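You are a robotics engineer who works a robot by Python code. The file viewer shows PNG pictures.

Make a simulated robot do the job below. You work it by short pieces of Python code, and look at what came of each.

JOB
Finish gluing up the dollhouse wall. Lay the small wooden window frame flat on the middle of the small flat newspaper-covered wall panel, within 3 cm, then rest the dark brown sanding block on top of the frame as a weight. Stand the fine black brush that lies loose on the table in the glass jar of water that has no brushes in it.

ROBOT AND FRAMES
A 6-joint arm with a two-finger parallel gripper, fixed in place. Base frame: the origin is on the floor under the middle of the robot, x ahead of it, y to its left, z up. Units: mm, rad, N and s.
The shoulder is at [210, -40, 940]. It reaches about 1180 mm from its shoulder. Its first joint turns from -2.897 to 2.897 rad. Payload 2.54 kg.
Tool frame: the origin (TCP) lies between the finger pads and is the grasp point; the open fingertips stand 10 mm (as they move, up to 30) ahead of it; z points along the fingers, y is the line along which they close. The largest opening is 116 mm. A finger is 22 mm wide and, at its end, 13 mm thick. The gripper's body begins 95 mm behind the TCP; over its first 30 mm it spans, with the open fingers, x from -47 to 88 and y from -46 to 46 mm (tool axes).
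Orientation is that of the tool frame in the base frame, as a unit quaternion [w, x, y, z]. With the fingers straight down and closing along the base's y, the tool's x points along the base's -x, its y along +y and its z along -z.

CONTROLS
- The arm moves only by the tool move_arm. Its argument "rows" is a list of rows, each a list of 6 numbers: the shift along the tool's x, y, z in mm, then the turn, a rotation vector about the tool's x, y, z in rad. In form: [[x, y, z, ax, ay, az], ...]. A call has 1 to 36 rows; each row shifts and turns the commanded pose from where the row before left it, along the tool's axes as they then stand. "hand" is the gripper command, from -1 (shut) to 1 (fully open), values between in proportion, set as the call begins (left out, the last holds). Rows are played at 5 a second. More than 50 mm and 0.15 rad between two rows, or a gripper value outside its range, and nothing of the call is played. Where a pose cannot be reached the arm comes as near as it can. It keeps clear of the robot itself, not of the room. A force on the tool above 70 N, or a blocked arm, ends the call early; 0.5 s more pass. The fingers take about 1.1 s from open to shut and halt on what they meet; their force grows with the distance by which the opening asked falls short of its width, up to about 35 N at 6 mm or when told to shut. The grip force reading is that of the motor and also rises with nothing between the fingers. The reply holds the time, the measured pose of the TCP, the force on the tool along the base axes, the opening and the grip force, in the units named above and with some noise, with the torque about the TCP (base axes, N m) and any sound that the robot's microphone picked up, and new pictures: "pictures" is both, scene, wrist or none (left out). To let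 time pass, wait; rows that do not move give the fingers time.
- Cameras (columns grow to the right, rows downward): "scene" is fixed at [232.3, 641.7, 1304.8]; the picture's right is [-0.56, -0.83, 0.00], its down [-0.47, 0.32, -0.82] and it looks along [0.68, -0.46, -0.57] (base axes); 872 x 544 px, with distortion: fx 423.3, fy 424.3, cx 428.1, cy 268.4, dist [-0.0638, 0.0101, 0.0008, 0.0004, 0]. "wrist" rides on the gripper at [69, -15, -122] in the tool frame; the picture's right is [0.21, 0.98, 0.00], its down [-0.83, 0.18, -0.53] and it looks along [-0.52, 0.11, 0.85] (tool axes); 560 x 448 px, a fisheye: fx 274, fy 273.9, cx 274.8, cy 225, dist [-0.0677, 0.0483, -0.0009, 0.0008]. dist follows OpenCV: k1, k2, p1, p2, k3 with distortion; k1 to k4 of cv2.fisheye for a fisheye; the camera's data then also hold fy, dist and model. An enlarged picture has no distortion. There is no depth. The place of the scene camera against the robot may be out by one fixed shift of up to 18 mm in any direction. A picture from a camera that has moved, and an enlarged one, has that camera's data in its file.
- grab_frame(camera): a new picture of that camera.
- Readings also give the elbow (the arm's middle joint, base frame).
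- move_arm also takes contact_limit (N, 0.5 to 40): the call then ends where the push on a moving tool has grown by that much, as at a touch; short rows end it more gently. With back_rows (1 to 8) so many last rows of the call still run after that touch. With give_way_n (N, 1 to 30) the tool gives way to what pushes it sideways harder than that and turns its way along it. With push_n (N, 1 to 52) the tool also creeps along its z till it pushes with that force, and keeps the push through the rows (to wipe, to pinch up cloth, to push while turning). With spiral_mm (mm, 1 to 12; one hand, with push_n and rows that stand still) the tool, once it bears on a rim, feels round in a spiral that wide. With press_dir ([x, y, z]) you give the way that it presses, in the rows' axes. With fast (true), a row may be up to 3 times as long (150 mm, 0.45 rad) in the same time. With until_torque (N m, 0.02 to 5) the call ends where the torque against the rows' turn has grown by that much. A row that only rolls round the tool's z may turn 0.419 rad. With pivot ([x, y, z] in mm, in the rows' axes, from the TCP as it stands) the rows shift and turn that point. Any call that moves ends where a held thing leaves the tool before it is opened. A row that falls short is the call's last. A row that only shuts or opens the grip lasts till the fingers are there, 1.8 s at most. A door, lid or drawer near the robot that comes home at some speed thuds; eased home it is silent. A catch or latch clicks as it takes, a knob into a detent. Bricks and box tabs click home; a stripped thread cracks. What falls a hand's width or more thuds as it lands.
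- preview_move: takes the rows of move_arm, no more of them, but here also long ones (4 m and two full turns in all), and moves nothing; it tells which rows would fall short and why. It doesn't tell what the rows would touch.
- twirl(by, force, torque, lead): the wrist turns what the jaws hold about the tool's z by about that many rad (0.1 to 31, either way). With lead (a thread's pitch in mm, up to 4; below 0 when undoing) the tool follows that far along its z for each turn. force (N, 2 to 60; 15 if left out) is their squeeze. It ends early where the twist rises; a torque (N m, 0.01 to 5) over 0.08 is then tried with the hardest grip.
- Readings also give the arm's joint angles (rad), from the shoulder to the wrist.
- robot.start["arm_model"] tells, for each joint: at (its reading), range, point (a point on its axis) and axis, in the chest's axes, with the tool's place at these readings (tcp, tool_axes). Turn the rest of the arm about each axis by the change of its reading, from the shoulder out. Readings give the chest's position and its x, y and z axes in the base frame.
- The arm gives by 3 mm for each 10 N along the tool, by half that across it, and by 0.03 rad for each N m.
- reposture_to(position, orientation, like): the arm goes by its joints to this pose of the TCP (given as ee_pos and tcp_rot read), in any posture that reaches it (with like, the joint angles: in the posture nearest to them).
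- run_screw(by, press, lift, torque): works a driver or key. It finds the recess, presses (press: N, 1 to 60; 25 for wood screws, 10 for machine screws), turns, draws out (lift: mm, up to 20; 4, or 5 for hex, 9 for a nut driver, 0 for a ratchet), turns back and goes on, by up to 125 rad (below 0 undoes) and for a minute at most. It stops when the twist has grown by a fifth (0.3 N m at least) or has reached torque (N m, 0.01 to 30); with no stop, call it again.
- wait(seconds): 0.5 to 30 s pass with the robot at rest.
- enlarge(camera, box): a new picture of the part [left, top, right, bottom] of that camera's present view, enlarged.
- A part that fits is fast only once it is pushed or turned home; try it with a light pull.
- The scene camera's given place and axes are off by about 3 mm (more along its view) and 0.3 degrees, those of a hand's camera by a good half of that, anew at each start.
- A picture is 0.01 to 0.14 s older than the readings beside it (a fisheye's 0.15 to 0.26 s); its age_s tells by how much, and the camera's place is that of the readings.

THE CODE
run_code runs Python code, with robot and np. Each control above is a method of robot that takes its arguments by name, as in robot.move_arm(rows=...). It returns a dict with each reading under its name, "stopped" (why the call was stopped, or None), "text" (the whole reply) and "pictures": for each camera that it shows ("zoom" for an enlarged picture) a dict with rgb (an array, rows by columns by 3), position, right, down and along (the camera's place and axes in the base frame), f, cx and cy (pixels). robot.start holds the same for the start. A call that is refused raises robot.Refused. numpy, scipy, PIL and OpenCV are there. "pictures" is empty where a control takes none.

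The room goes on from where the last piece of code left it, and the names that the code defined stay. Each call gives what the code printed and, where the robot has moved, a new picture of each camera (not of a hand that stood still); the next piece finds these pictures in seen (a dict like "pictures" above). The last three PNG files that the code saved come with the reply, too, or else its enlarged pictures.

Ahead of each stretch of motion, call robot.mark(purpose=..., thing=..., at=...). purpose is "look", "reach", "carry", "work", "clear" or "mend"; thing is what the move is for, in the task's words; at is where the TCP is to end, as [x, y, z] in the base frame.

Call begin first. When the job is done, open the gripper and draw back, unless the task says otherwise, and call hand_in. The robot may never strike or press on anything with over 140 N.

Request:
begin()

```text
The code runs in /workdir/runs/start0.
time_s: 0.0
ee_pos: [340.4, 265.5, 1167.8]
tcp_rot: [-0.001, 0.0, 1.0, 0.001]
force: [-0.9, 0.3, 0.6]
ft_torque: [-0.02, -0.02, -0.03]
finger_gap: 115.7
grasp_force: 0.0
joint angles: [-1.169, -0.365, 0.0, 1.426, 0.0, 1.571, 1.169]
elbow: [148.2, -187.2, 1354.4]
chest position: [211.9, 0.6, 939.4]
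chest axes: [[1.0, 0.0, -0.0005], [0.0, 1.0, -0.0001], [0.0005, 0.0001, 1.0]]
at 0 s; pictures: scene, wrist
```

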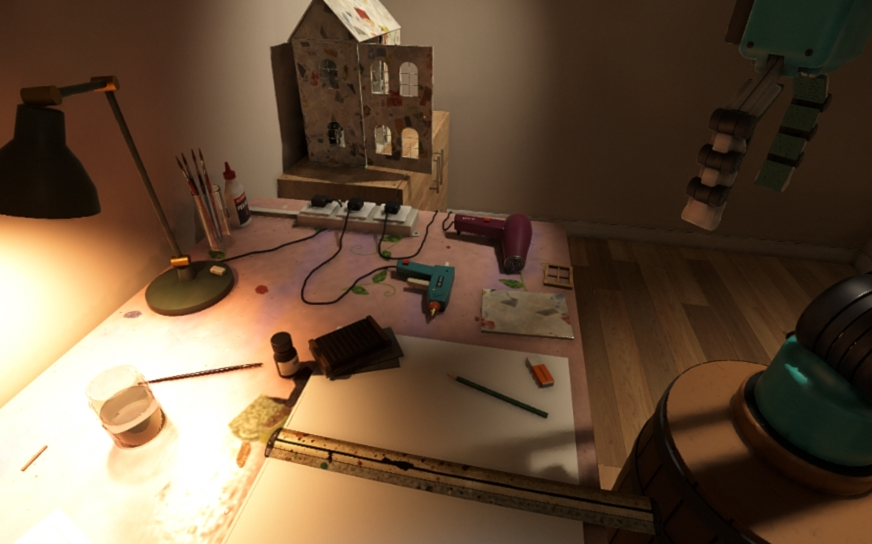

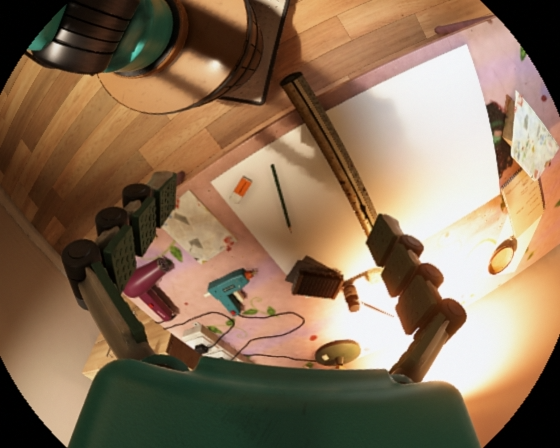

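```python
import cv2, json
from PIL import Image
st=robot.start
print(st.keys())
for k,v in st.items():
    if k!='pictures': print(k, v)
for c,p in st['pictures'].items():
    print(c,{k:v for k,v in p.items() if k!='rgb'})
z1=robot.enlarge(camera='scene',box=[460,240,610,350])
z2=robot.enlarge(camera='scene',box=[260,290,420,400])
z3=robot.enlarge(camera='scene',box=[70,330,280,470])
for z in (z1,z2,z3):
    p=z['pictures']['zoom'];print(p['rgb'].shape,{k:v for k,v in p.items() if k!='rgb'})
```

```text
dict_keys(['stopped', 'text', 'time_s', 'ee_pos', 'tcp_rot', 'force', 'ft_torque', 'finger_gap', 'grasp_force', 'joint angles', 'elbow', 'chest position', 'chest axes', 'pictures', 'arm_model'])
stopped None
text time_s: 0.0
ee_pos: [340.4, 265.5, 1167.8]
tcp_rot: [-0.001, 0.0, 1.0, 0.001]
force: [-0.9, 0.3, 0.6]
ft_torque: [-0.02, -0.02, -0.03]
finger_gap: 115.7
grasp_force: 0.0
joint angles: [-1.169, -0.365, 0.0, 1.426, 0.0, 1.571, 1.169]
elbow: [148.2, -187.2, 1354.4]
chest position: [211.9, 0.6, 939.4]
chest axes: [[1.0, 0.0, -0.0005], [0.0, 1.0, -0.0001], [0.0005, 0.0001, 1.0]]
time_s 0.0
ee_pos [340.4, 265.5, 1167.8]
tcp_rot [-0.001, 0.0, 1.0, 0.001]
force [-0.9, 0.3, 0.6]
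ft_torque [-0.02, -0.02, -0.03]
finger_gap 115.7
grasp_force 0.0
joint angles [-1.169, -0.365, 0.0, 1.426, 0.0, 1.571, 1.169]
elbow [148.2, -187.2, 1354.4]
chest position [211.9, 0.6, 939.4]
chest axes [[1.0, 0.0, -0.0005], [0.0, 1.0, -0.0001], [0.0005, 0.0001, 1.0]]
arm_model {'at': [-1.16867, -0.36477, 0.0, 1.42611, 0.00087, 1.5701, 1.16867], 'range': [[-2.86234, 2.86234], [-0.90757, 1.46608], [0.0, 0.0], [0.48869, 2.9147], [-2.86234, 2.86234], [-2.00713, 2.00713], [-3.00197, 3.00197]], 'point': [[-0.4, -40.1, -159.2], [-0.4, -40.1, 0.8], [-19.2, -83.9, 125.5], [-62.8, -186.3, 416.6], [90.1, 173.2, 473.7], [129.2, 265.3, 473.7], [129.2, 265.3, 408.7]], 'axis': [[0.0005, 0.0001, -1.0], [0.0, 0.0, 0.0], [0.0, 0.0, 0.0], [0.0, 0.0, 0.0], [0.3914, 0.9202, 0.0002], [-0.9202, 0.3914, 0.0004], [0.0, 0.001, -1.0]], 'slides': [False, False, False, False, False, False, False], 'tcp': [129.2, 265.5, 228.7], 'tool_axes': [[-1.0, -0.0001, 0.0], [-0.0001, 1.0, 0.001], [0.0, 0.001, -1.0]]}
scene {'position': array([ 232.3,  641.7, 1304.8]), 'right': array([-0.5581, -0.8298,  0.    ]), 'down': array([-0.469 ,  0.3155, -0.8249]), 'along': array([ 0.6845, -0.4604, -0.5653]), 'f': 423.3, 'cx': 428.1, 'cy': 268.4, 'fy': 424.3, 'dist': array([-0.0638,  0.0101,  0.0008,  0.0004,  0.    ]), 'model': 'radial', 'age_s': 0.067}
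wrist {'position': array([ 270.4,  252.6, 1288.9]), 'right': array([-0.2144,  0.9768,  0.0019]), 'down': array([0.8263, 0.1803, 0.5336]), 'along': array([ 0.5209,  0.116 , -0.8457]), 'f': 274.0, 'cx': 274.8, 'cy': 225.0, 'fy': 273.9, 'dist': array([-0.0677,  0.0483, -0.0009,  0.0008]), 'model': 'fisheye', 'age_s': 0.25}
(545, 872, 3) {'position': array([ 232.3,  641.7, 1304.8]), 'right': array([-0.5581, -0.8298,  0.    ]), 'down': array([-0.469 ,  0.3155, -0.8249]), 'along': array([ 0.6845, -0.4604, -0.5653]), 'f': 2075.9, 'cx': -94.2, 'cy': 140.9, 'age_s': 0.067}
(545, 872, 3) {'position': array([ 232.3,  641.7, 1304.8]), 'right': array([-0.5581, -0.8298,  0.    ]), 'down': array([-0.469 ,  0.3155, -0.8249]), 'along': array([ 0.6845, -0.4604, -0.5653]), 'f': 2064.3, 'cx': 872.1, 'cy': -105.3, 'age_s': 0.067}
(545, 872, 3) {'position': array([ 232.3,  641.7, 1304.8]), 'right': array([-0.5581, -0.8298,  0.    ]), 'down': array([-0.469 ,  0.3155, -0.8249]), 'along': array([ 0.6845, -0.4604, -0.5653]), 'f': 1530.7, 'cx': 1392.3, 'cy': -224.2, 'age_s': 0.067}
at 0 s; pictures: 002_zoom.png, 003_zoom.png, 004_zoom.png
```

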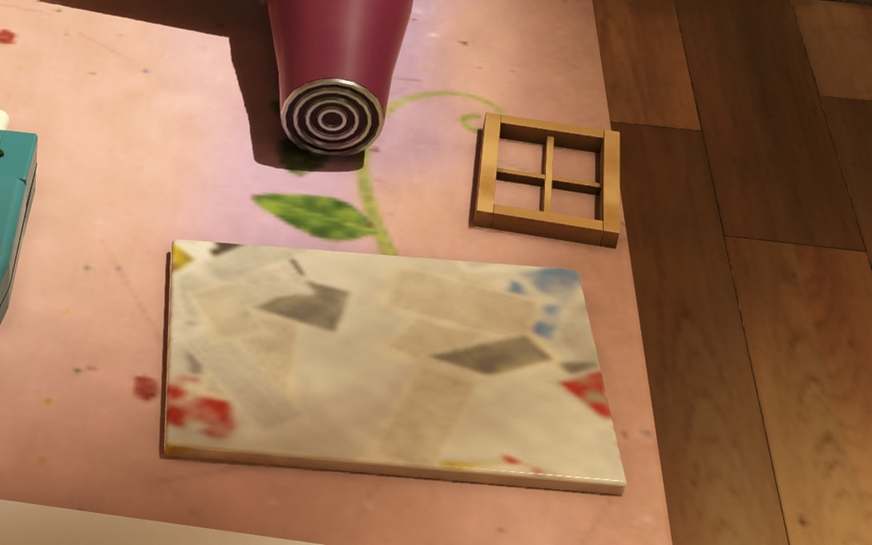

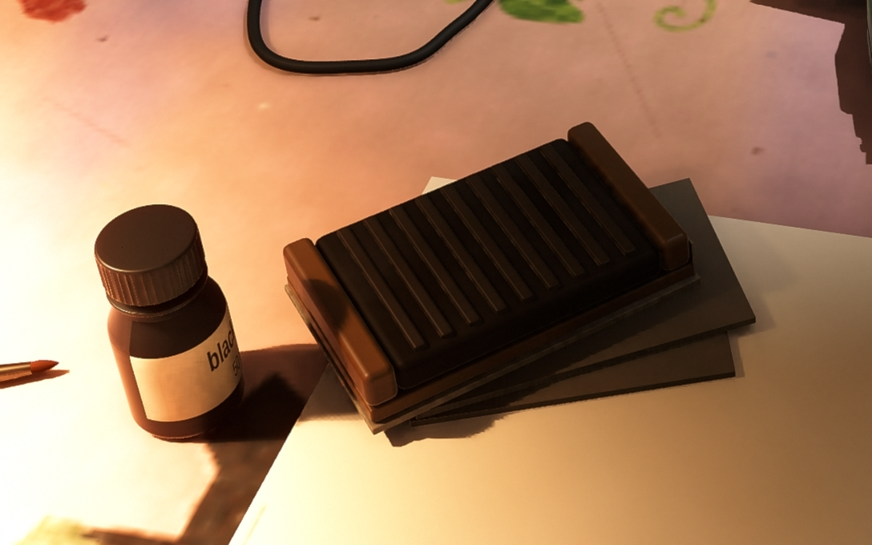

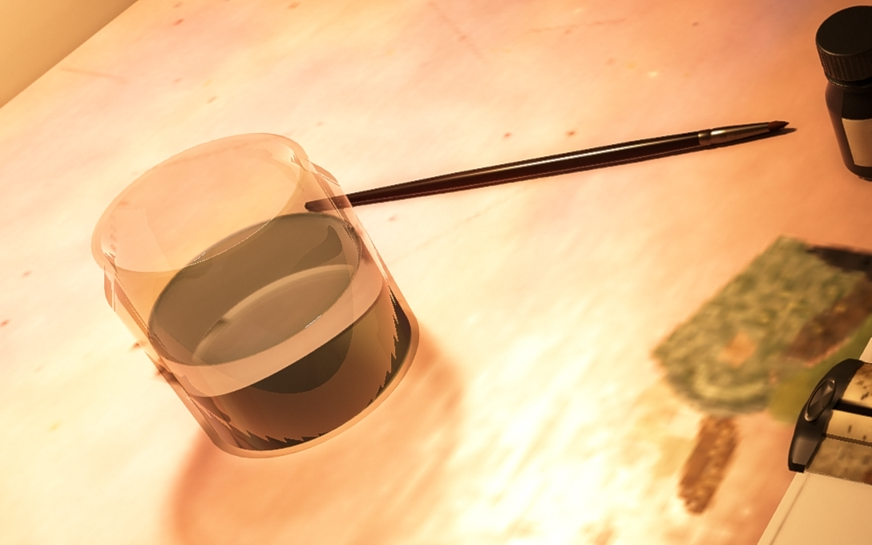

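```python
S1,S2,S3=[z['pictures']['zoom'] for z in (z1,z2,z3)]
w1=robot.enlarge(camera='wrist',box=[140,160,270,280])
w2=robot.enlarge(camera='wrist',box=[275,235,425,345])
w3=robot.enlarge(camera='wrist',box=[420,70,560,300])
W1,W2,W3=[z['pictures']['zoom'] for z in (w1,w2,w3)]
for p in (W1,W2,W3):
    print(p['rgb'].shape,{k:v for k,v in p.items() if k!='rgb'})
```

```text
(560, 560, 3) {'position': array([ 270.4,  252.6, 1288.9]), 'right': array([-0.2144,  0.9768,  0.0019]), 'down': array([0.8263, 0.1803, 0.5336]), 'along': array([ 0.5209,  0.116 , -0.8457]), 'f': 1034.3, 'cx': 577.8, 'cy': 302.1, 'age_s': 0.25}
(560, 560, 3) {'position': array([ 270.4,  252.6, 1288.9]), 'right': array([-0.2144,  0.9768,  0.0019]), 'down': array([0.8263, 0.1803, 0.5336]), 'along': array([ 0.5209,  0.116 , -0.8457]), 'f': 822.8, 'cx': -1.0, 'cy': 40.6, 'age_s': 0.25}
(560, 560, 3) {'position': array([ 270.4,  252.6, 1288.9]), 'right': array([-0.2144,  0.9768,  0.0019]), 'down': array([0.8263, 0.1803, 0.5336]), 'along': array([ 0.5209,  0.116 , -0.8457]), 'f': 212.8, 'cx': 103.5, 'cy': 456.1, 'age_s': 0.25}
at 0 s; pictures: 005_zoom.png, 006_zoom.png, 007_zoom.png
```

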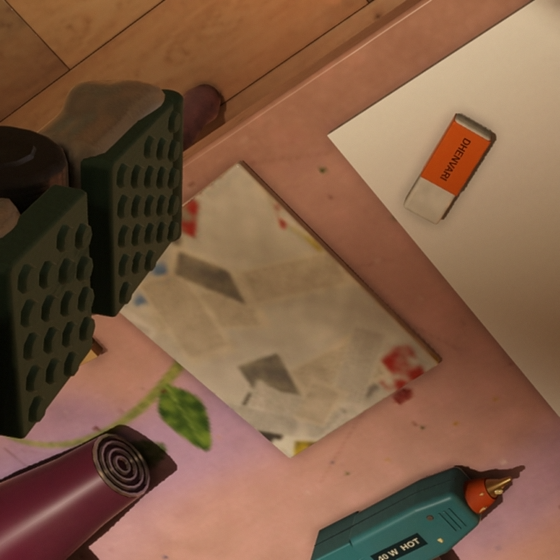

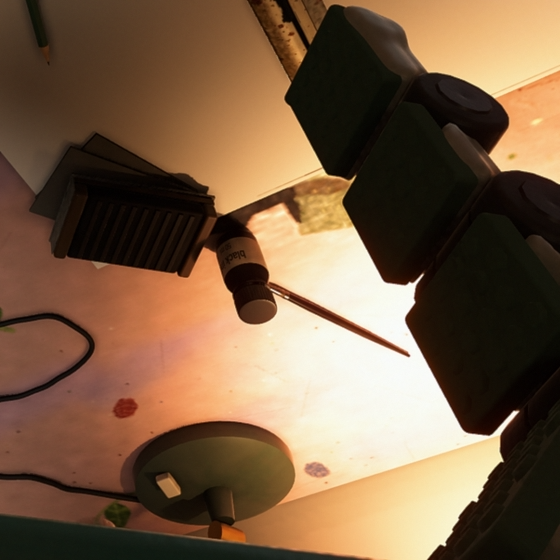

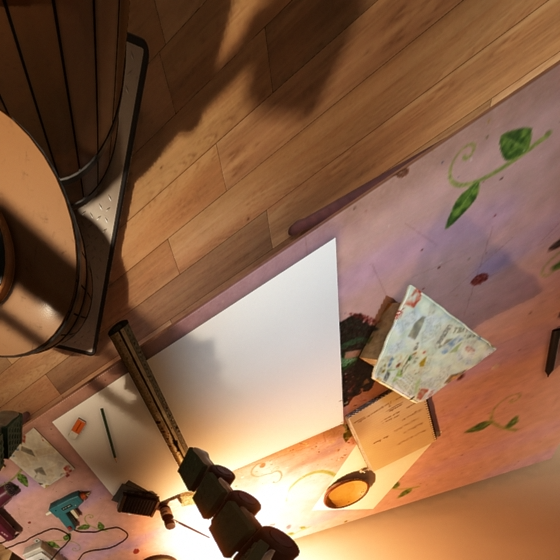

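```python
def ray(p,uv):
    u,v=uv
    if 'dist' in p and p.get('dist') is not None:
        K=np.array([[p['f'],0,p['cx']],[0,p['fy'],p['cy']],[0,0,1]])
        pt=np.array([[[u,v]]],float)
        if p['model']=='fisheye': x,y=cv2.fisheye.undistortPoints(pt,K,np.array(p['dist']))[0,0]
        else: x,y=cv2.undistortPoints(pt,K,np.array(p['dist']))[0,0]
    else:
        x=(u-p['cx'])/p['f'];y=(v-p['cy'])/p['f']
    d=np.array(p['along'])+x*np.array(p['right'])+y*np.array(p['down'])
    return np.array(p['position'],float),d/np.linalg.norm(d)
def onz(p,uv,z):
    o,d=ray(p,uv);return o+d*(z-o[2])/d[2]
def tri(*obs):
    A=np.zeros((3,3));b=np.zeros(3);R=[]
    for p,uv in obs:
        o,d=ray(p,uv);M=np.eye(3)-np.outer(d,d);A+=M;b+=M@o;R.append((o,M))
    x=np.linalg.solve(A,b)
    return x,[round(float(np.linalg.norm(M@(x-o))),1) for o,M in R]
def proj(p,X):
    X=np.atleast_2d(np.array(X,float))-p['position']
    c=np.stack([X@p['right'],X@p['down'],X@p['along']],1)
    if 'dist' in p:
        K=np.array([[p['f'],0,p['cx']],[0,p['fy'],p['cy']],[0,0,1]])
        if p['model']=='fisheye': return cv2.fisheye.projectPoints(c[None],np.zeros(3),np.zeros(3),K,np.array(p['dist']))[0][0]
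        return cv2.projectPoints(c,np.zeros(3),np.zeros(3),K,np.array(p['dist']))[0][:,0]
    return np.stack([p['cx']+p['f']*c[:,0]/c[:,2],p['cy']+p['f']*c[:,1]/c[:,2]],1)
np.set_printoptions(precision=1,suppress=True)
print('panel near-right',tri((S1,(626,483)),(W1,(241,162))))
print('panel near-left',tri((S1,(166,446)),(W1,(439,362))))
print('panel far-left',tri((S1,(173,240)),(W1,(290,458))))
print('brush end',tri((S3,(305,206)),(W2,(409,355))))
print('sheet corner',tri((S2,(755,319)),(W2,(71,146))))
print('sheet corner',tri((S2,(690,179)),(W2,(29,210))))
print('sheet corner',tri((S2,(735,374)),(W2,(96,133))))
print('cap',tri((S2,(146,237)),(W2,(258,311))))
w4=robot.enlarge(camera='wrist',box=[480,80,560,190])
s4=robot.enlarge(camera='scene',box=[150,130,290,280])
s5=robot.enlarge(camera='scene',box=[430,330,600,440])
S5=s5['pictures']['zoom']
```

```text
panel near-right (array([534.6, 128.9, 787.4]), [2.5, 2.5])
panel near-left (array([643. , 249.9, 784.4]), [2.2, 2.2])
panel far-left (array([737.4, 167.8, 784.6]), [2.0, 2.0])
brush end (array([848.3, 783.2, 784.4]), [2.3, 2.3])
sheet corner (array([664.4, 397.6, 789. ]), [2.3, 2.3])
sheet corner (array([737.4, 381.3, 789.2]), [2.2, 2.2])
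sheet corner (array([650.1, 414.3, 785.4]), [2.1, 2.1])
cap (array([744.3, 567.3, 854.1]), [2.3, 2.3])
at 0 s; pictures: 008_zoom.png, 009_zoom.png, 010_zoom.png
```

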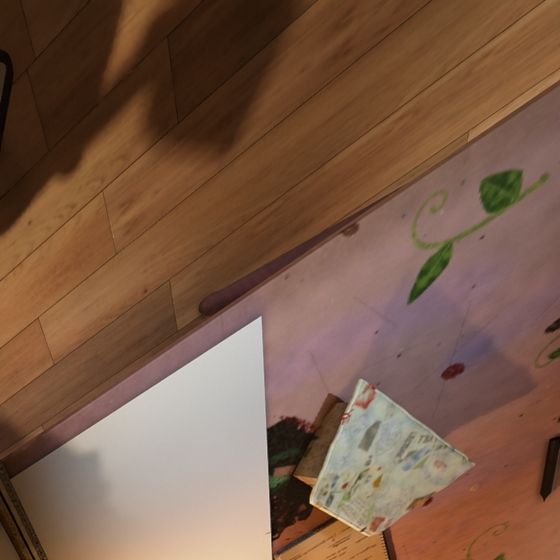

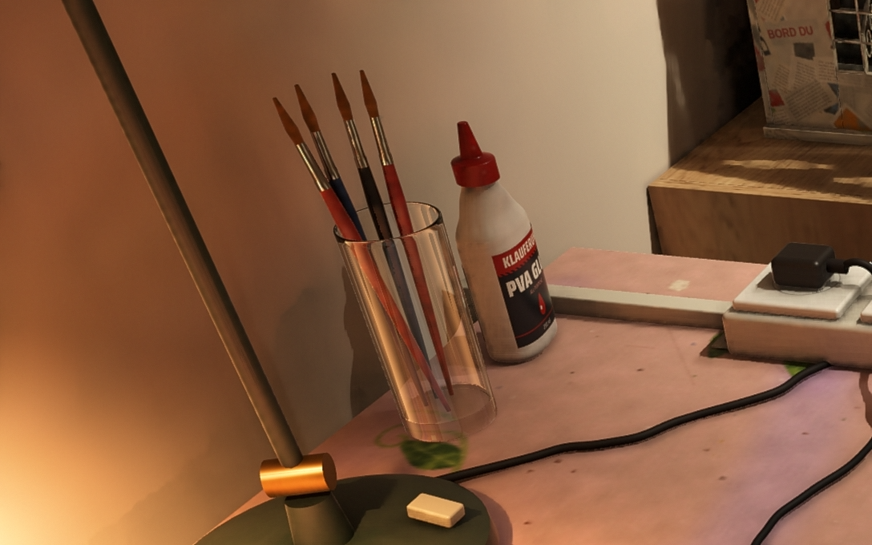

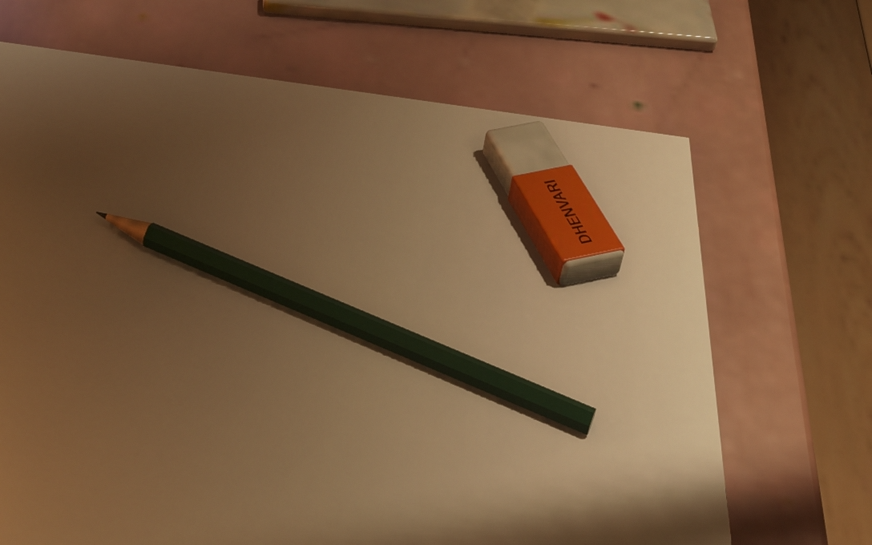

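```python
print('paper corner',tri((S5,(689,138)),(W1,(328,135))))
print('pencil tip',tri((S5,(96,213)),(W2,(49,66))))
ZT=780
fr=[(485,113),(619,131),(618,233),(476,211)]
for z in (788,792):
    P=np.array([onz(S1,u,z) for u in fr]);print(P,P.mean(0),np.linalg.norm(P-np.roll(P,1,0),axis=1))
print('frame bottom',onz(S1,(616,247),ZT),onz(S1,(475,224),ZT))
pn=[(626,483),(166,446),(173,240),(577,269)]
P=np.array([onz(S1,u,785) for u in pn]);print(P,P.mean(0),np.linalg.norm(P-np.roll(P,1,0),axis=1))
print('edge',onz(S1,(594,0),ZT),onz(S1,(672,544),ZT))
print('dryer nozzle',tri((S1,(332,119)),(W1,(121,463))))
print('brush',onz(S3,(305,206),783),onz(S3,(789,124),783),onz(S3,(700,138),784))
sc=st['pictures']['scene'];wr=st['pictures']['wrist']
print('jar base',onz(sc,(137,425),ZT))
print('lamp base',onz(sc,(190,288),ZT+15))
s6=robot.enlarge(camera='scene',box=[0,50,250,330])
s7=robot.enlarge(camera='scene',box=[640,0,872,250])
S6=s6['pictures']['zoom'];S7=s7['pictures']['zoom']
Image.fromarray(cv2.resize(wr['rgb'],None,fx=2,fy=2,interpolation=cv2.INTER_CUBIC)).save('w.png')
Image.fromarray(S6['rgb']).save('s6.png');Image.fromarray(S7['rgb']).save('s7.png')
```

```text
paper corner (array([510.1, 172. , 784.5]), [1.9, 1.9])
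pencil tip (array([594.9, 362.3, 787.4]), [1.6, 1.6])
[[731.3  -7.5 788. ]
 [688.  -46.  788. ]
 [637.8  14.  788. ]
 [681.3  51.3 788. ]] [684.6   2.9 788. ] [77.1 57.9 78.2 57.3]
[[727.4  -2.4 792. ]
 [684.5 -40.7 792. ]
 [634.6  18.8 792. ]
 [677.8  55.8 792. ]] [681.1   7.9 792. ] [76.5 57.5 77.6 56.9]
frame bottom [638.   12.6 780. ] [682.   49.4 780. ]
[[538.9 125.6 785. ]
 [645.4 249.5 785. ]
 [739.7 167.1 785. ]
 [633.1  43.4 785. ]] [639.3 146.4 785. ] [125.  163.4 125.2 163.3]
edge [ 779.8 -138.2  780. ] [512.6 131.4 780. ]
dryer nozzle (array([750.6,  68. , 799.7]), [2.4, 2.4])
brush [853.6 784.2 783. ] [785.2 599.  783. ] [797.9 634.5 784. ]
jar base [770.6 792.7 780. ]
lamp base [1062.1  667.9  795. ]
at 0 s; pictures: w.png, s6.png, s7.png
```

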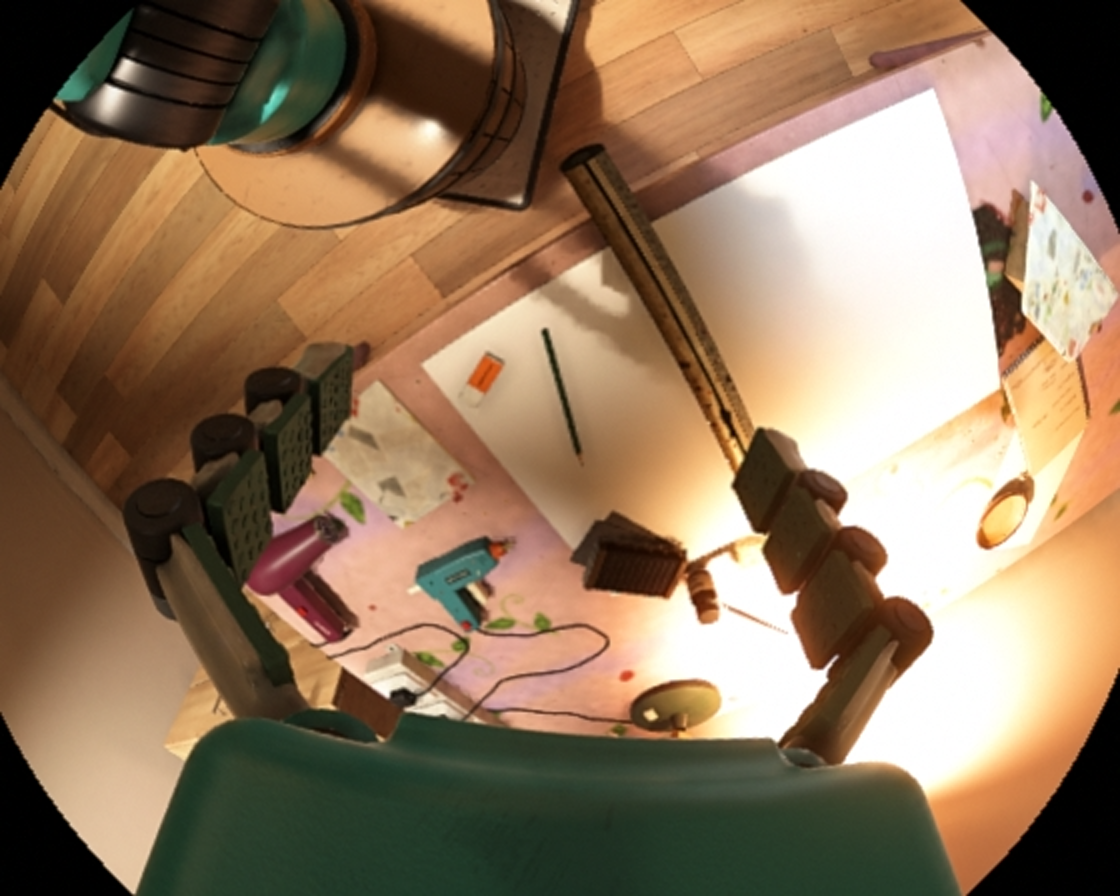

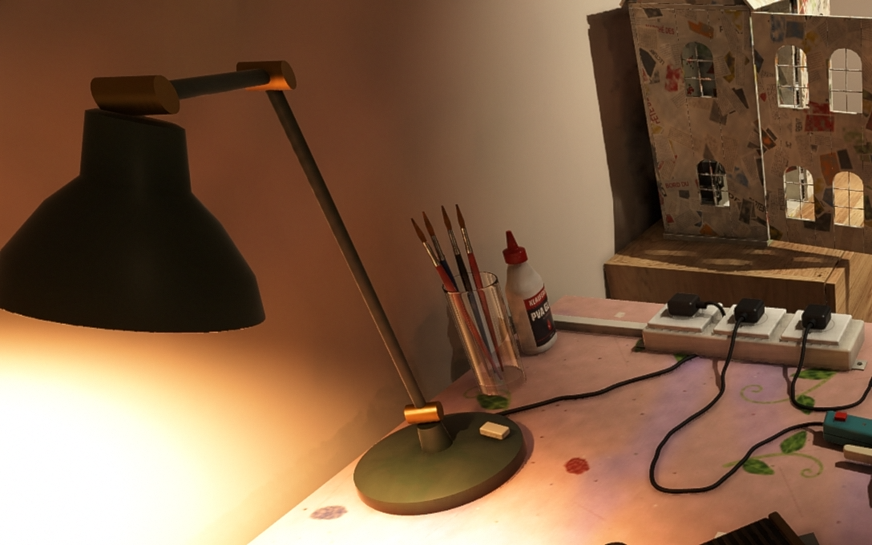

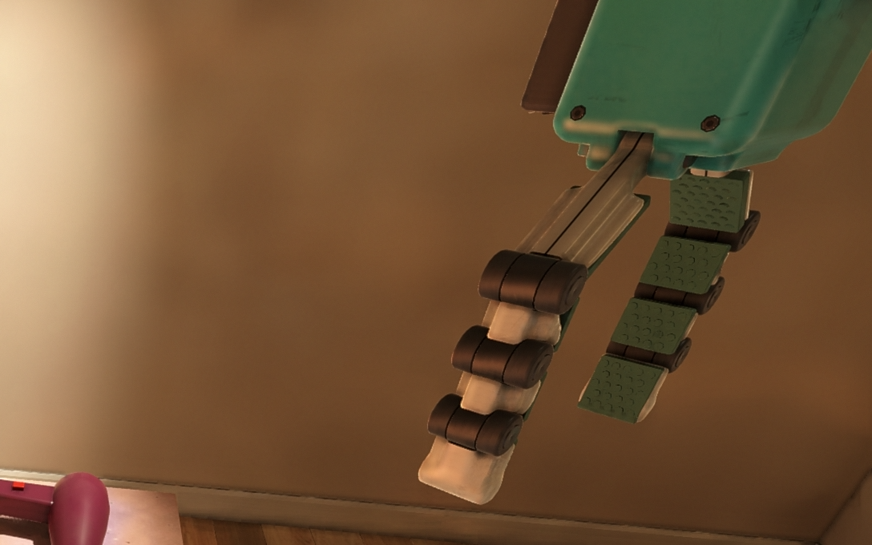

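```python
from scipy.spatial.transform import Rotation as Rot, Slerp
from scipy.interpolate import CubicSpline, PchipInterpolator
last=dict(st)
def q2R(q): return Rot.from_quat([q[1],q[2],q[3],q[0]])
def pose(r=None):
    r=r or last
    return np.array(r['ee_pos'],float),q2R(r['tcp_rot'])
def Rdown(ydeg):
    a=np.radians(ydeg);y=np.array([np.cos(a),np.sin(a),0]);z=np.array([0,0,-1.]);x=np.cross(y,z)
    return Rot.from_matrix(np.stack([x,y,z],1))
def hand_for(g): return float(np.clip(g/116*2-1,-1,1))
def rows_from(poses,start=None):
    p,R=start or pose();rows=[]
    for q,S in poses:
        rows.append([float(v) for v in list(R.inv().apply(q-p))+list((R.inv()*S).as_rotvec())]);p,R=q,S
    return rows
def path(wps,step=42,astep=0.13,start=None,rnd=35):
    # wps: list of (pos,Rot); rounded corners, eased ends
    p0,R0=start or pose()
    P=[p0]+[np.array(w[0],float) for w in wps];Rs=[R0]+[w[1] for w in wps]
    L=[max(np.linalg.norm(P[i+1]-P[i])/step,(Rs[i].inv()*Rs[i+1]).magnitude()/astep,1e-3) for i in range(len(wps))]
    T=np.r_[0,np.cumsum(L)];P=np.array(P)
    sl=Slerp(T,Rot.concatenate(Rs))
    lin=lambda t:np.array([np.interp(t,T,P[:,k]) for k in range(3)])
    def pos(t):
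        for i in range(1,len(T)-1):
            h=min(rnd/step,L[i-1]/2,L[i]/2)
            if abs(t-T[i])<h:
                s=(t-T[i]+h)/(2*h)
                return (1-s)**2*lin(T[i]-h)+2*s*(1-s)*P[i]+s*s*lin(T[i]+h)
        return lin(t)
    n=max(1,int(np.ceil(T[-1]+1.4)))
    w=np.ones(n)
    if n>=4: w[0]=.5;w[-1]=.35;w[-2]=.75
    elif n>=2: w[-1]=.6
    ts=np.cumsum(w)/w.sum()*T[-1];ts[-1]=T[-1]
    return [(pos(t),sl(min(t,T[-1]))) for t in ts]
def show(r):
    print({k:r[k] for k in ('stopped','time_s','ee_pos','tcp_rot','force','ft_torque','finger_gap','grasp_force','joint angles','elbow') if k in r})
    for l in r['text'].split('\n'):
        if l.split(':')[0] not in ('time_s','ee_pos','tcp_rot','force','ft_torque','finger_gap','grasp_force','joint angles','elbow','chest position','chest axes'): print(l)
def go(wps,step=42,astep=0.13,still=0,rnd=35,**kw):
    global last
    rows=rows_from(path(wps,step,astep,rnd=rnd))+[[0]*6]*still
    last=robot.move_arm(rows=rows,**kw);show(last);return last
def prev(wps,start=None,**k):
    r=robot.preview_move(rows=rows_from([(np.array(a,float),b) for a,b in wps],start));print(r['text'])
Rf=Rdown(41)
prev([((682,7,890),Rf),((682,7,805),Rf)])
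robot.mark(purpose='reach',thing='small wooden window frame',at=[682,7,890])
go([((682,7,890),Rf)],hand=hand_for(78),still=1)
```

```text
every row is in reach
{'stopped': None, 'time_s': 3.9, 'ee_pos': [681.3, 7.9, 890.6], 'tcp_rot': [0.0, 0.416, 0.909, 0.001], 'force': [-0.1, -0.2, 0.2], 'ft_torque': [-0.03, 0.0, -0.01], 'finger_gap': 78.1, 'grasp_force': 0.0, 'joint angles': [-0.099, 0.138, 0.0, 2.238, 0.003, 1.567, 0.958], 'elbow': [270.8, -36.1, 1382.1]}
joints allow a turn about the tool's z of: [1.92, -3.84]
at 4 s; pictures: scene, wrist
```

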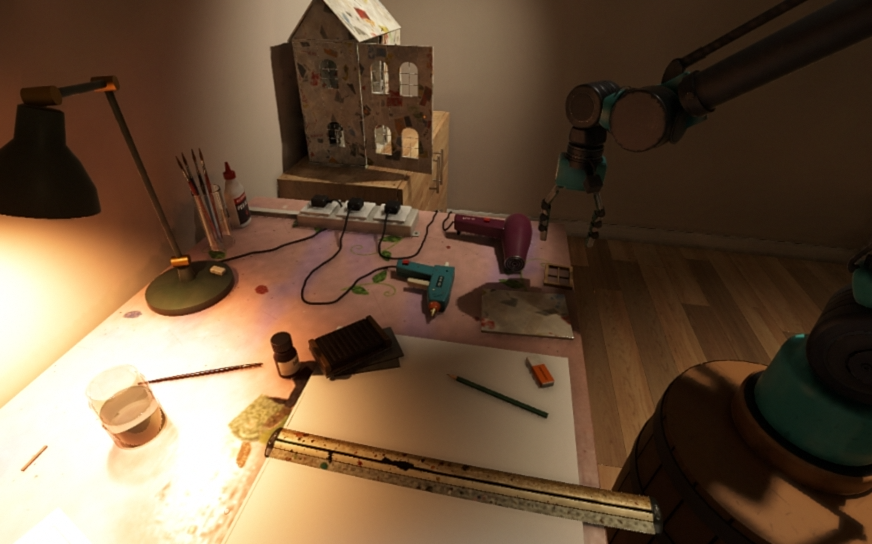

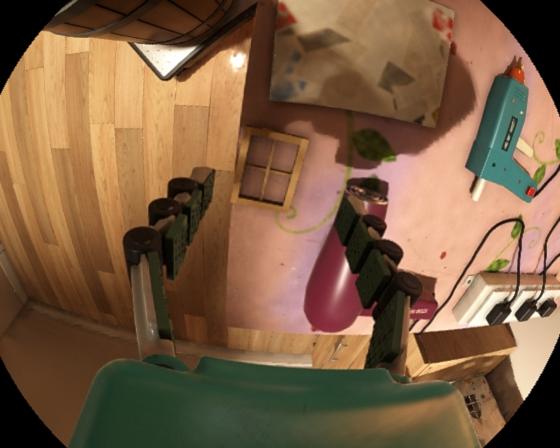

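```python
WA=seen['wrist']
def Z(cam,box): return robot.enlarge(camera=cam,box=box)['pictures']['zoom']
A1=Z('wrist',[215,110,325,220]);A2=Z('wrist',[170,80,400,290]);A3=Z('scene',[510,180,630,300])
for p in (A1,A2,A3): print({k:v for k,v in p.items() if k!='rgb'})
```

```text
{'position': array([ 623.1,   51.2, 1012.6]), 'right': array([0.6, 0.8, 0. ]), 'down': array([ 0.7, -0.5,  0.5]), 'along': array([ 0.4, -0.3, -0.8]), 'f': 1264.4, 'cx': 304.9, 'cy': 583.0, 'age_s': 0.229}
{'position': array([ 623.1,   51.2, 1012.6]), 'right': array([0.6, 0.8, 0. ]), 'down': array([ 0.7, -0.5,  0.5]), 'along': array([ 0.4, -0.3, -0.8]), 'f': 544.6, 'cx': 250.7, 'cy': 386.5, 'age_s': 0.229}
{'position': array([ 232.3,  641.7, 1304.8]), 'right': array([-0.6, -0.8,  0. ]), 'down': array([-0.5,  0.3, -0.8]), 'along': array([ 0.7, -0.5, -0.6]), 'f': 1895.6, 'cx': -207.8, 'cy': 402.2, 'age_s': 0.111}
at 4 s; pictures: 016_zoom.png, 017_zoom.png, 018_zoom.png
```

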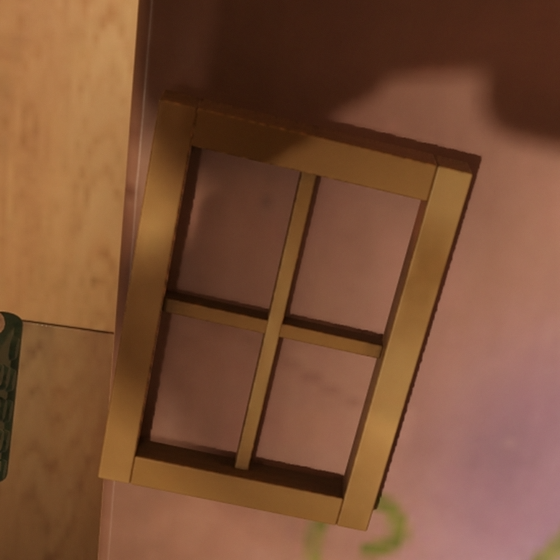

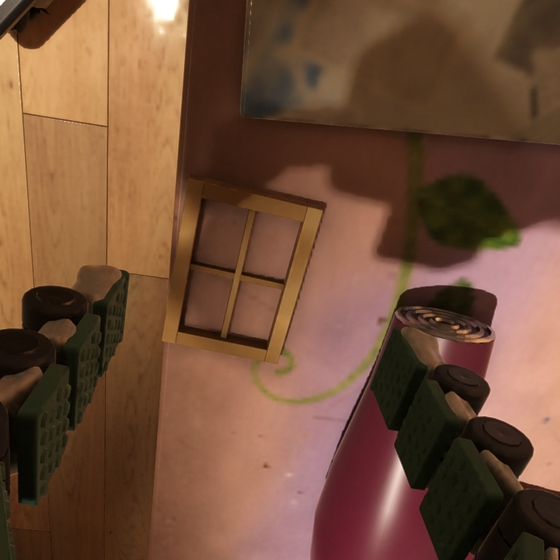

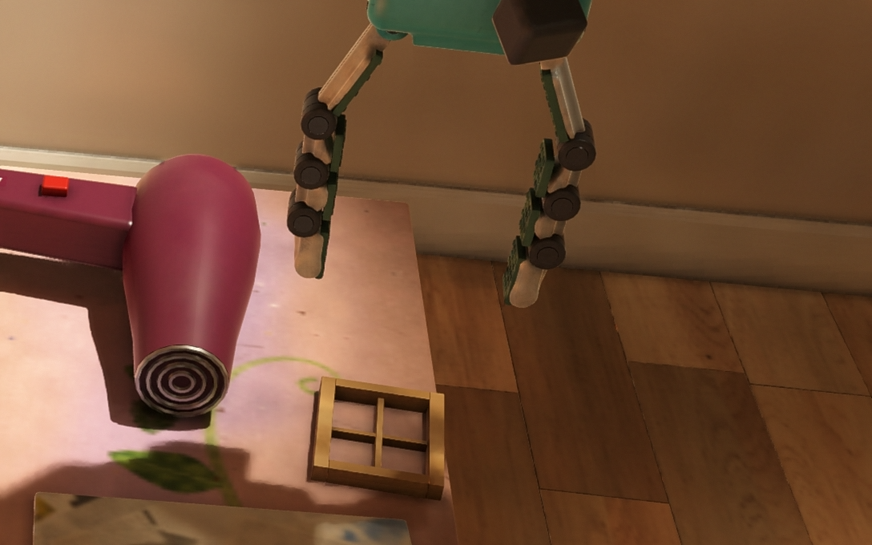

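```python
from scipy.optimize import least_squares
A4=Z('wrist',[340,0,480,170]);A5=Z('wrist',[470,45,550,125]);A6=Z('scene',[385,250,475,330])
Image.fromarray(A4['rgb']).save('a4.png');Image.fromarray(A5['rgb']).save('a5.png');Image.fromarray(A6['rgb']).save('a6.png')
frw=[(367,530),(99,477),(161,101),(474,174)]
P=[]
for a,b in zip(fr,frw):
    x,e=tri((S1,a),(A1,b));print(x,e);P.append(x)
P=np.array(P);print(P.mean(0),np.linalg.norm(P-np.roll(P,1,0),axis=1))
print('panel far-right',tri((S1,(577,269)),(A2,(241,117))))
print('panel far-left ww',tri((W1,(290,458)),(WA,(436,126))))
print('leaf tip ww',tri((W1,(210,451)),(A2,(521,241))),tri((S1,(251,197)),(A2,(521,241))))
# fingertip from wrist: intersect with plane y=+-gap/2 in the tool frame
p,R=pose()
def intool(pic,uv,y,ps=None):
    p,R=ps or pose()
    o,d=ray(pic,uv);o=R.inv().apply(o-p);d=R.inv().apply(d);return o+d*(y-o[1])/d[1]
print(intool(A2,(129,272),-39),intool(A2,(122,337),-39),intool(A2,(392,325),39),intool(A2,(371,388),39))
print(intool(W1,(181,92),-58,pose(st)),intool(W1,(181,235),-58,pose(st)),intool(W2,(331,5),58,pose(st)),intool(W2,(285,98),58,pose(st)))
print(intool(A3,(505,302),-39),intool(A3,(322,277),39))
```

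```text
[738.7 -17.1 780.4] [0.0, 0.0]
[694.  -53.6 781.9] [0.8, 0.8]
[645.8   3.2 778.7] [0.9, 0.9]
[689.8  40.9 778.8] [0.5, 0.5]
[692.1  -6.6 780. ] [75.8 57.7 74.7 57.9]
panel far-right (array([640.6,  34. , 776.4]), [1.0, 1.0])
panel far-left ww (array([752.8, 164.5, 764.8]), [0.2, 0.2])
leaf tip ww (array([768.3, 109.2, 752.8]), [0.8, 0.8]) (array([758.5, 105.1, 770.1]), [0.6, 0.6])
[  3.5 -39.   41.3] [-19.6 -39.   41. ] [13.2 39.  18.4] [-6.7 39.  15.4]
[  3.6 -58.   24.4] [-21.6 -58.   25.5] [13.7 58.   1.6] [-6.3 58.   1.4]
[ 12.9 -39.   15.2] [21.7 39.   9.8]
at 4 s; pictures: a4.png, a5.png, a6.png
```

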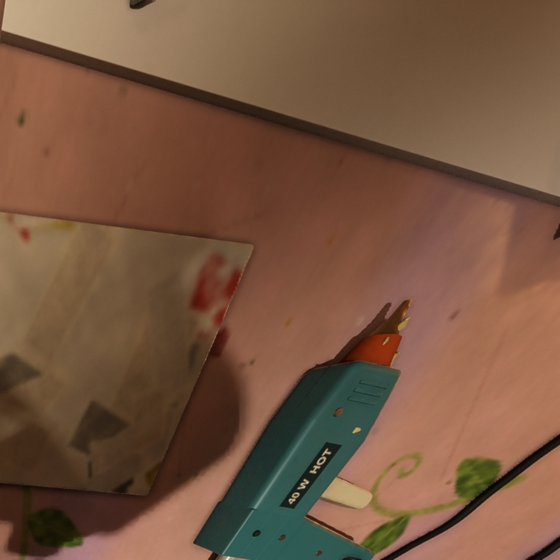

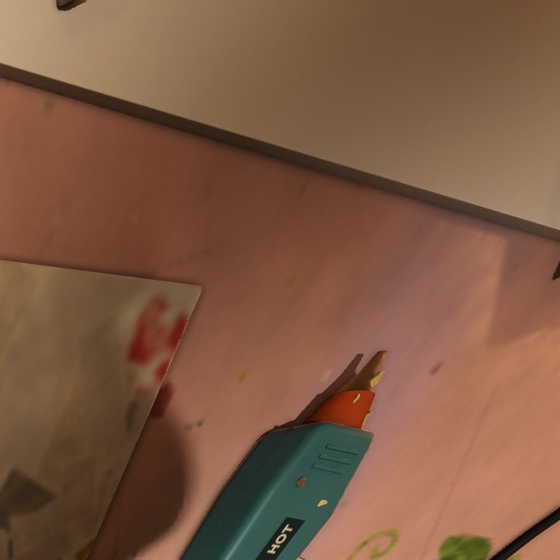

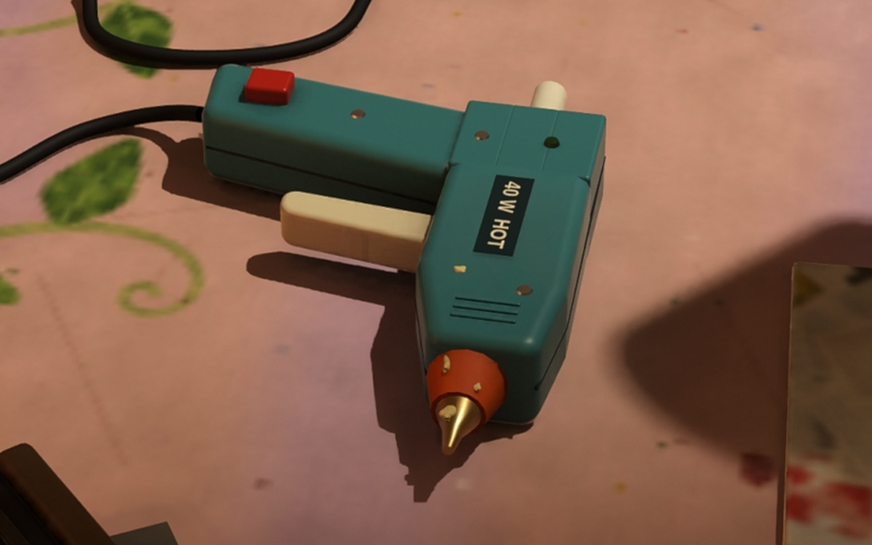

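```python
obs={
'pNR':[(S1,(626,483)),(W1,(241,162))],
'pNL':[(S1,(166,446)),(W1,(439,362)),(A4,(253,244)),(A5,(202,286))],
'pFL':[(S1,(173,240)),(W1,(290,458)),(A4,(148,495))],
'pFR':[(S1,(577,269)),(A2,(241,117))],
'screw':[(A6,(525,290)),(W1,(448,484)),(A4,(339,411)),(A5,(301,481))],
'blob':[(A6,(460,269)),(W1,(452,543)),(A4,(356,430)),(A5,(323,502))],
'noz':[(A6,(448,453)),(W1,(512,481)),(A4,(409,300)),(A5,(384,352))],
'spot':[(S5,(638,105)),(W1,(323,170)),(A4,(21,119))],
'dry':[(S1,(332,119)),(W1,(121,463)),(A2,(444,324))],
'paper':[(S5,(689,138)),(W1,(328,135))],
'pencil':[(S5,(96,213)),(W2,(49,66))],
'bend':[(S3,(305,206)),(W2,(409,355))],
'sh1':[(S2,(755,319)),(W2,(71,146))],'sh2':[(S2,(690,179)),(W2,(29,210))],'sh3':[(S2,(735,374)),(W2,(96,133))],
'cap':[(S2,(146,237)),(W2,(258,311))],
}
for i in range(4): obs['f%d'%i]=[(S1,fr[i]),(A1,frw[i])]
def camR(p): return np.stack([p['right'],p['down'],p['along']],1)
CT=np.array([69,-15,-122.])
RC=Rot.concatenate([pose(st)[1].inv()*Rot.from_matrix(camR(wr)),pose()[1].inv()*Rot.from_matrix(camR(WA))]).mean()
print(np.round(RC.as_matrix().T,4).tolist())
def toolpose(pic):
    R=Rot.from_matrix(camR(pic))*RC.inv();return pic['position']-R.apply(CT),R
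print(toolpose(wr)[0],toolpose(WA)[0],toolpose(A1)[0],toolpose(A4)[0])
def is_scene(p): return np.linalg.norm(p['position']-sc['position'])<1
def key(p): return tuple(np.round(p['position']/1).astype(int))
# tool-fixed points: (picture, uv, wrist picture giving the tool pose, x sign, y, tip-index)
tips=[(W1,(181,92),wr,1,-58,0),(W1,(181,235),wr,-1,-58,0),(W2,(331,5),wr,1,58,0),(W2,(285,98),wr,-1,58,0),
(S7,(578,404),wr,-1,-58,0),(S7,(636,423),wr,1,-58,0),
(A2,(129,272),WA,1,-39,1),(A2,(122,337),WA,-1,-39,1),(A2,(392,325),WA,1,39,1),(A2,(371,388),WA,-1,39,1),(A3,(505,303),WA,1,-39,1),(A3,(323,278),WA,1,39,1)]
CAL=np.zeros(12);PN={}
def fix(p,c=None,pn=None):
    c=CAL if c is None else c;pn=PN if pn is None else pn
    q=dict(p);M=camR(p)
    if is_scene(p):
        q['position']=p['position']+c[:3];M=Rot.from_rotvec(c[3:6]*1e-3).as_matrix()@M
    else:
        Rt=M@RC.inv().as_matrix();q['position']=p['position']+Rt@c[6:9];M=M@Rot.from_rotvec(c[9:12]*1e-3).as_matrix()
        if key(p) in pn:
            n=pn[key(p)];q['position']=q['position']+n[:3];M=Rot.from_rotvec(n[3:]*1e-3).as_matrix()@M
    q['right'],q['down'],q['along']=M.T;return q
def bundle(extra=None):
    global CAL,PN,PT
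    names=list(obs);keys=sorted({key(p) for o in obs.values() for p,_ in o if not is_scene(p)})
    x0=np.r_[np.zeros(12),10,23,10.5,np.zeros(6*len(keys)),np.concatenate([tri(*obs[n])[0] for n in names])]
    def un(x):
        return x[:12],{k:x[15+6*i:21+6*i] for i,k in enumerate(keys)},dict(zip(names,x[15+6*len(keys):].reshape(-1,3)))
    def res(x):
        c,pn,pt=un(x);r=[];cache={}
        def F(p):
            if id(p) not in cache: cache[id(p)]=fix(p,c,pn)
            return cache[id(p)]
        for n in names:
            for p,uv in obs[n]: r+=list((proj(F(p),pt[n])[0]-uv)/1.3)
        for p,uv,w,sx,y,i in tips:
            t,R=toolpose(w);n=pn[key(w)]
            X=w['position']+n[:3]+Rot.from_rotvec(n[3:]*1e-3).apply(t+R.apply([sx*x[14],y,x[12+i]])-w['position'])
            r+=list((proj(F(p),X)[0]-uv)/3)
        r+=list(c[:3]/10)+list(c[3:6]/4)+list(c[6:9]/1.8)+list(c[9:12]/2.5)+[(x[12]-10)/1,(x[14]-10.5)/1]
        for n in pn.values(): r+=list(n[:3]/.7)+list(n[3:]/1.5)
        r+=[(pt[a][2]-pt['pNL'][2])/.5 for a in ('pNR','pFL','pFR')]+[(pt['f%d'%i][2]-pt['f0'][2])/.5 for i in (1,2,3)]
        if extra: r+=extra(pt)
        return np.array(r)
    s=least_squares(res,x0,loss='soft_l1');CAL,PN,PT=un(s.x)
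    sd=np.sqrt(np.diag(np.linalg.inv(s.jac.T@s.jac)))
    print('rms',np.sqrt(np.mean(s.fun**2)),'cal',CAL,sd[:12],'tips',s.x[12:15]);print(PN)
    for n,e in zip(names,un(sd)[2].values()): print(n,PT[n],e)
bundle()
```

```text
[[0.2147, 0.9767, -0.0018], [-0.8256, 0.1805, -0.5346], [-0.5219, 0.1162, 0.8451]]
[ 339.3  267.6 1166.8] [679.8   9.3 890.5] [679.8   9.3 890.5] [679.8   9.3 890.5]
rms 2.417955026340715 cal [-5.5 11.4 -1.4  0.1  0.8 -2.4  2.  -2.6  1.  -0.7 -0.8 -0. ] [1.7 3.3 2.  2.4 2.1 2.5 0.4 0.4 1.1 1.9 2.  1.9] tips [ 9.7 24.2 10.9]
{(np.int64(270), np.int64(253), np.int64(1289)): array([-0. , -0.3,  0.2, -0.1, -0.3, -1.6]), (np.int64(623), np.int64(51), np.int64(1013)): array([ 0. ,  0.3, -0.2,  0.1, -0.1,  1.1])}
pNR [541.7 119.4 765.7] [1.  1.2 1.7]
pNL [652.5 246.  765.5] [1.1 1.2 1.7]
pFL [750.1 161.1 765.6] [1.4 1.1 1.7]
pFR [639.1  33.8 765.6] [1.  1.  1.7]
screw [757.4 258.6 792.1] [1.3 1.2 1.7]
blob [776.7 268.2 792. ] [1.4 1.3 1.7]
noz [727.6 306.2 776. ] [1.3 1.3 1.7]
spot [539.  163.8 759.8] [0.9 1.  1.7]
dry [763.5  57.9 781.6] [1.4 1.1 1.9]
paper [515.5 165.  763.8] [1.1 1.3 2.2]
pencil [603.7 362.3 766.9] [1.7 1.4 2.7]
bend [869.2 799.  763.2] [3.9 3.1 3.5]
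sh1 [676.2 398.8 768.8] [2.1 1.5 2.7]
sh2 [751.8 381.7 769.2] [2.4 1.5 2.7]
sh3 [661.4 416.1 765. ] [2.  1.5 2.7]
cap [760.  574.6 836.3] [2.8 2.  2.7]
f0 [741.3 -20.4 767.9] [1.3 1.1 1.8]
f1 [695.7 -59.1 768.1] [1.1 1.3 1.9]
f2 [644.5   1.8 767.9] [0.9 1.  1.8]
f3 [690.   40.6 767.9] [1.  0.9 1.8]
at 4 s; pictures: none, as the robot has not moved
```

```python
for n in obs: print(n,[np.round(proj(fix(p),PT[n])[0]-uv,1).tolist() for p,uv in obs[n]])
for p,uv,w,sx,y,i in tips:
    t,R=toolpose(w);print(uv,proj(fix(p),t+R.apply([sx*10.9,y,(9.7,24.2)[i]]))[0]-uv)
for i in range(4):
    r=robot.grab_frame(camera='wrist');print(r.get('ee_pos'),r.get('tcp_rot'),r['pictures']['wrist']['position'],r.get('time_s'))
print(r['text'])
```

```text
pNR [[-0.2, 1.3], [-1.1, 0.6]]
pNL [[1.1, -0.4], [0.6, 0.3], [0.9, 0.4], [-0.0, -0.1]]
pFL [[-0.1, -0.4], [0.8, -0.3], [-0.9, -0.0]]
pFR [[0.1, 0.4], [0.1, 0.2]]
screw [[-0.1, 0.7], [-16.8, 33.3], [-0.3, -0.1], [0.2, -0.4]]
blob [[-0.5, -0.0], [-10.4, -2.9], [1.1, -0.4], [-0.3, 0.4]]
noz [[-0.8, -2.6], [0.4, -2.6], [-0.3, -0.1], [-1.0, -1.3]]
spot [[0.4, -0.4], [0.6, -0.7], [0.6, 0.3]]
dry [[0.0, -0.1], [0.6, 0.9], [-0.6, -0.2]]
paper [[-0.2, -0.3], [0.1, -0.7]]
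pencil [[-0.2, -0.3], [0.1, -1.1]]
bend [[0.1, 0.3], [-0.1, 0.7]]
sh1 [[0.1, 0.2], [-0.1, 0.5]]
sh2 [[0.1, 0.1], [-0.0, 0.3]]
sh3 [[0.0, 0.0], [-0.0, 0.0]]
cap [[0.1, 0.3], [-0.1, 0.9]]
f0 [[0.4, -0.1], [0.2, 0.0]]
f1 [[0.2, 1.1], [0.1, 0.3]]
f2 [[1.0, -0.0], [0.4, 0.0]]
f3 [[-0.1, -0.2], [-0.0, -0.1]]
(181, 92) [4.6 1.7]
(181, 235) [ 2.4 -0.2]
(331, 5) [ 2.7 -2. ]
(285, 98) [ 1.6 -1. ]
(578, 404) [-0.2  2.1]
(636, 423) [-1.1 -0.1]
(129, 272) [-1.7  0. ]
(122, 337) [-1.7  3.2]
(392, 325) [0.7 1.4]
(371, 388) [-2.6 -0.6]
(505, 303) [-1.2 -0.7]
(323, 278) [-0.3  0.1]
None None [ 623.1   51.2 1012.6] None
None None [ 623.1   51.2 1012.6] None
None None [ 623.1   51.2 1012.6] None
None None [ 623.1   51.2 1012.6] None
taken
at 4 s; pictures: none, as the robot has not moved
```

```python
obs['screw'].pop(1);obs['blob'].pop(1);bundle()
FC=np.mean([PT['f%d'%i] for i in range(4)],0);print(FC)
Rf=Rdown(40.3)
robot.mark(purpose='reach',thing='small wooden window frame',at=[float(FC[0]),float(FC[1]),790])
go([((FC[0],FC[1],835),Rf),((FC[0],FC[1],790),Rf)],step=25,still=1)
B1=Z('wrist',[170,130,380,310]);B2=Z('scene',[520,235,600,305])
```

```text
rms 0.451078797435948 cal [-5.2 10.1 -1.9  0.4  0.4 -2.3  2.  -2.5  0.9 -0.6 -1.1 -0.2] [1.7 3.2 2.  2.4 2.1 2.4 0.4 0.4 1.1 1.9 2.1 1.9] tips [ 9.7 24.2 10.9]
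{(np.int64(270), np.int64(253), np.int64(1289)): array([ 0. , -0.3,  0.2, -0.1, -0.4, -1.1]), (np.int64(623), np.int64(51), np.int64(1013)): array([ 0. ,  0.3, -0.1,  0.1,  0. ,  0.8])}
pNR [541.6 119.3 766.1] [1.  1.3 1.7]
pNL [652.4 245.7 765.9] [1.1 1.1 1.7]
pFL [749.8 160.9 766. ] [1.4 1.1 1.7]
pFR [639.   33.8 766. ] [1.  1.  1.7]
screw [757.2 258.  792.7] [1.3 1.2 1.7]
blob [776.3 267.6 792.3] [1.4 1.2 1.7]
noz [727.3 305.8 776.3] [1.3 1.3 1.7]
spot [539.  163.6 760.2] [0.9 1.  1.7]
dry [763.1  57.9 782. ] [1.4 1.1 1.9]
paper [515.3 165.2 764.6] [1.1 1.3 2.2]
pencil [603.  362.1 768.1] [1.7 1.4 2.6]
bend [867.2 797.4 765. ] [3.8 3.  3.5]
sh1 [675.3 398.5 770.1] [2.1 1.5 2.7]
sh2 [750.6 381.5 770.6] [2.4 1.5 2.7]
sh3 [660.5 415.8 766.3] [2.  1.5 2.7]
cap [758.5 573.8 837.7] [2.7 2.  2.6]
f0 [741.1 -20.3 768.3] [1.3 1.1 1.8]
f1 [695.5 -59.  768.4] [1.1 1.3 1.9]
f2 [644.3   1.8 768.2] [0.9 1.  1.8]
f3 [689.8  40.6 768.3] [1.  0.9 1.8]
[692.7  -9.2 768.3]
{'stopped': None, 'time_s': 5.5, 'ee_pos': [692.8, -9.7, 793.3], 'tcp_rot': [0.0, 0.419, 0.908, 0.002], 'force': [-0.6, 2.7, 7.8], 'ft_torque': [0.24, -0.32, 0.09], 'finger_gap': 78.8, 'grasp_force': 2.7, 'joint angles': [-0.061, 0.346, 0.0, 2.517, 0.003, 1.566, 0.927], 'elbow': [361.2, -33.0, 1358.6]}
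joints allow a turn about the tool's z of: [2.094, -3.84]
at 5 s; pictures: scene, wrist, 027_zoom.png, 028_zoom.png
```

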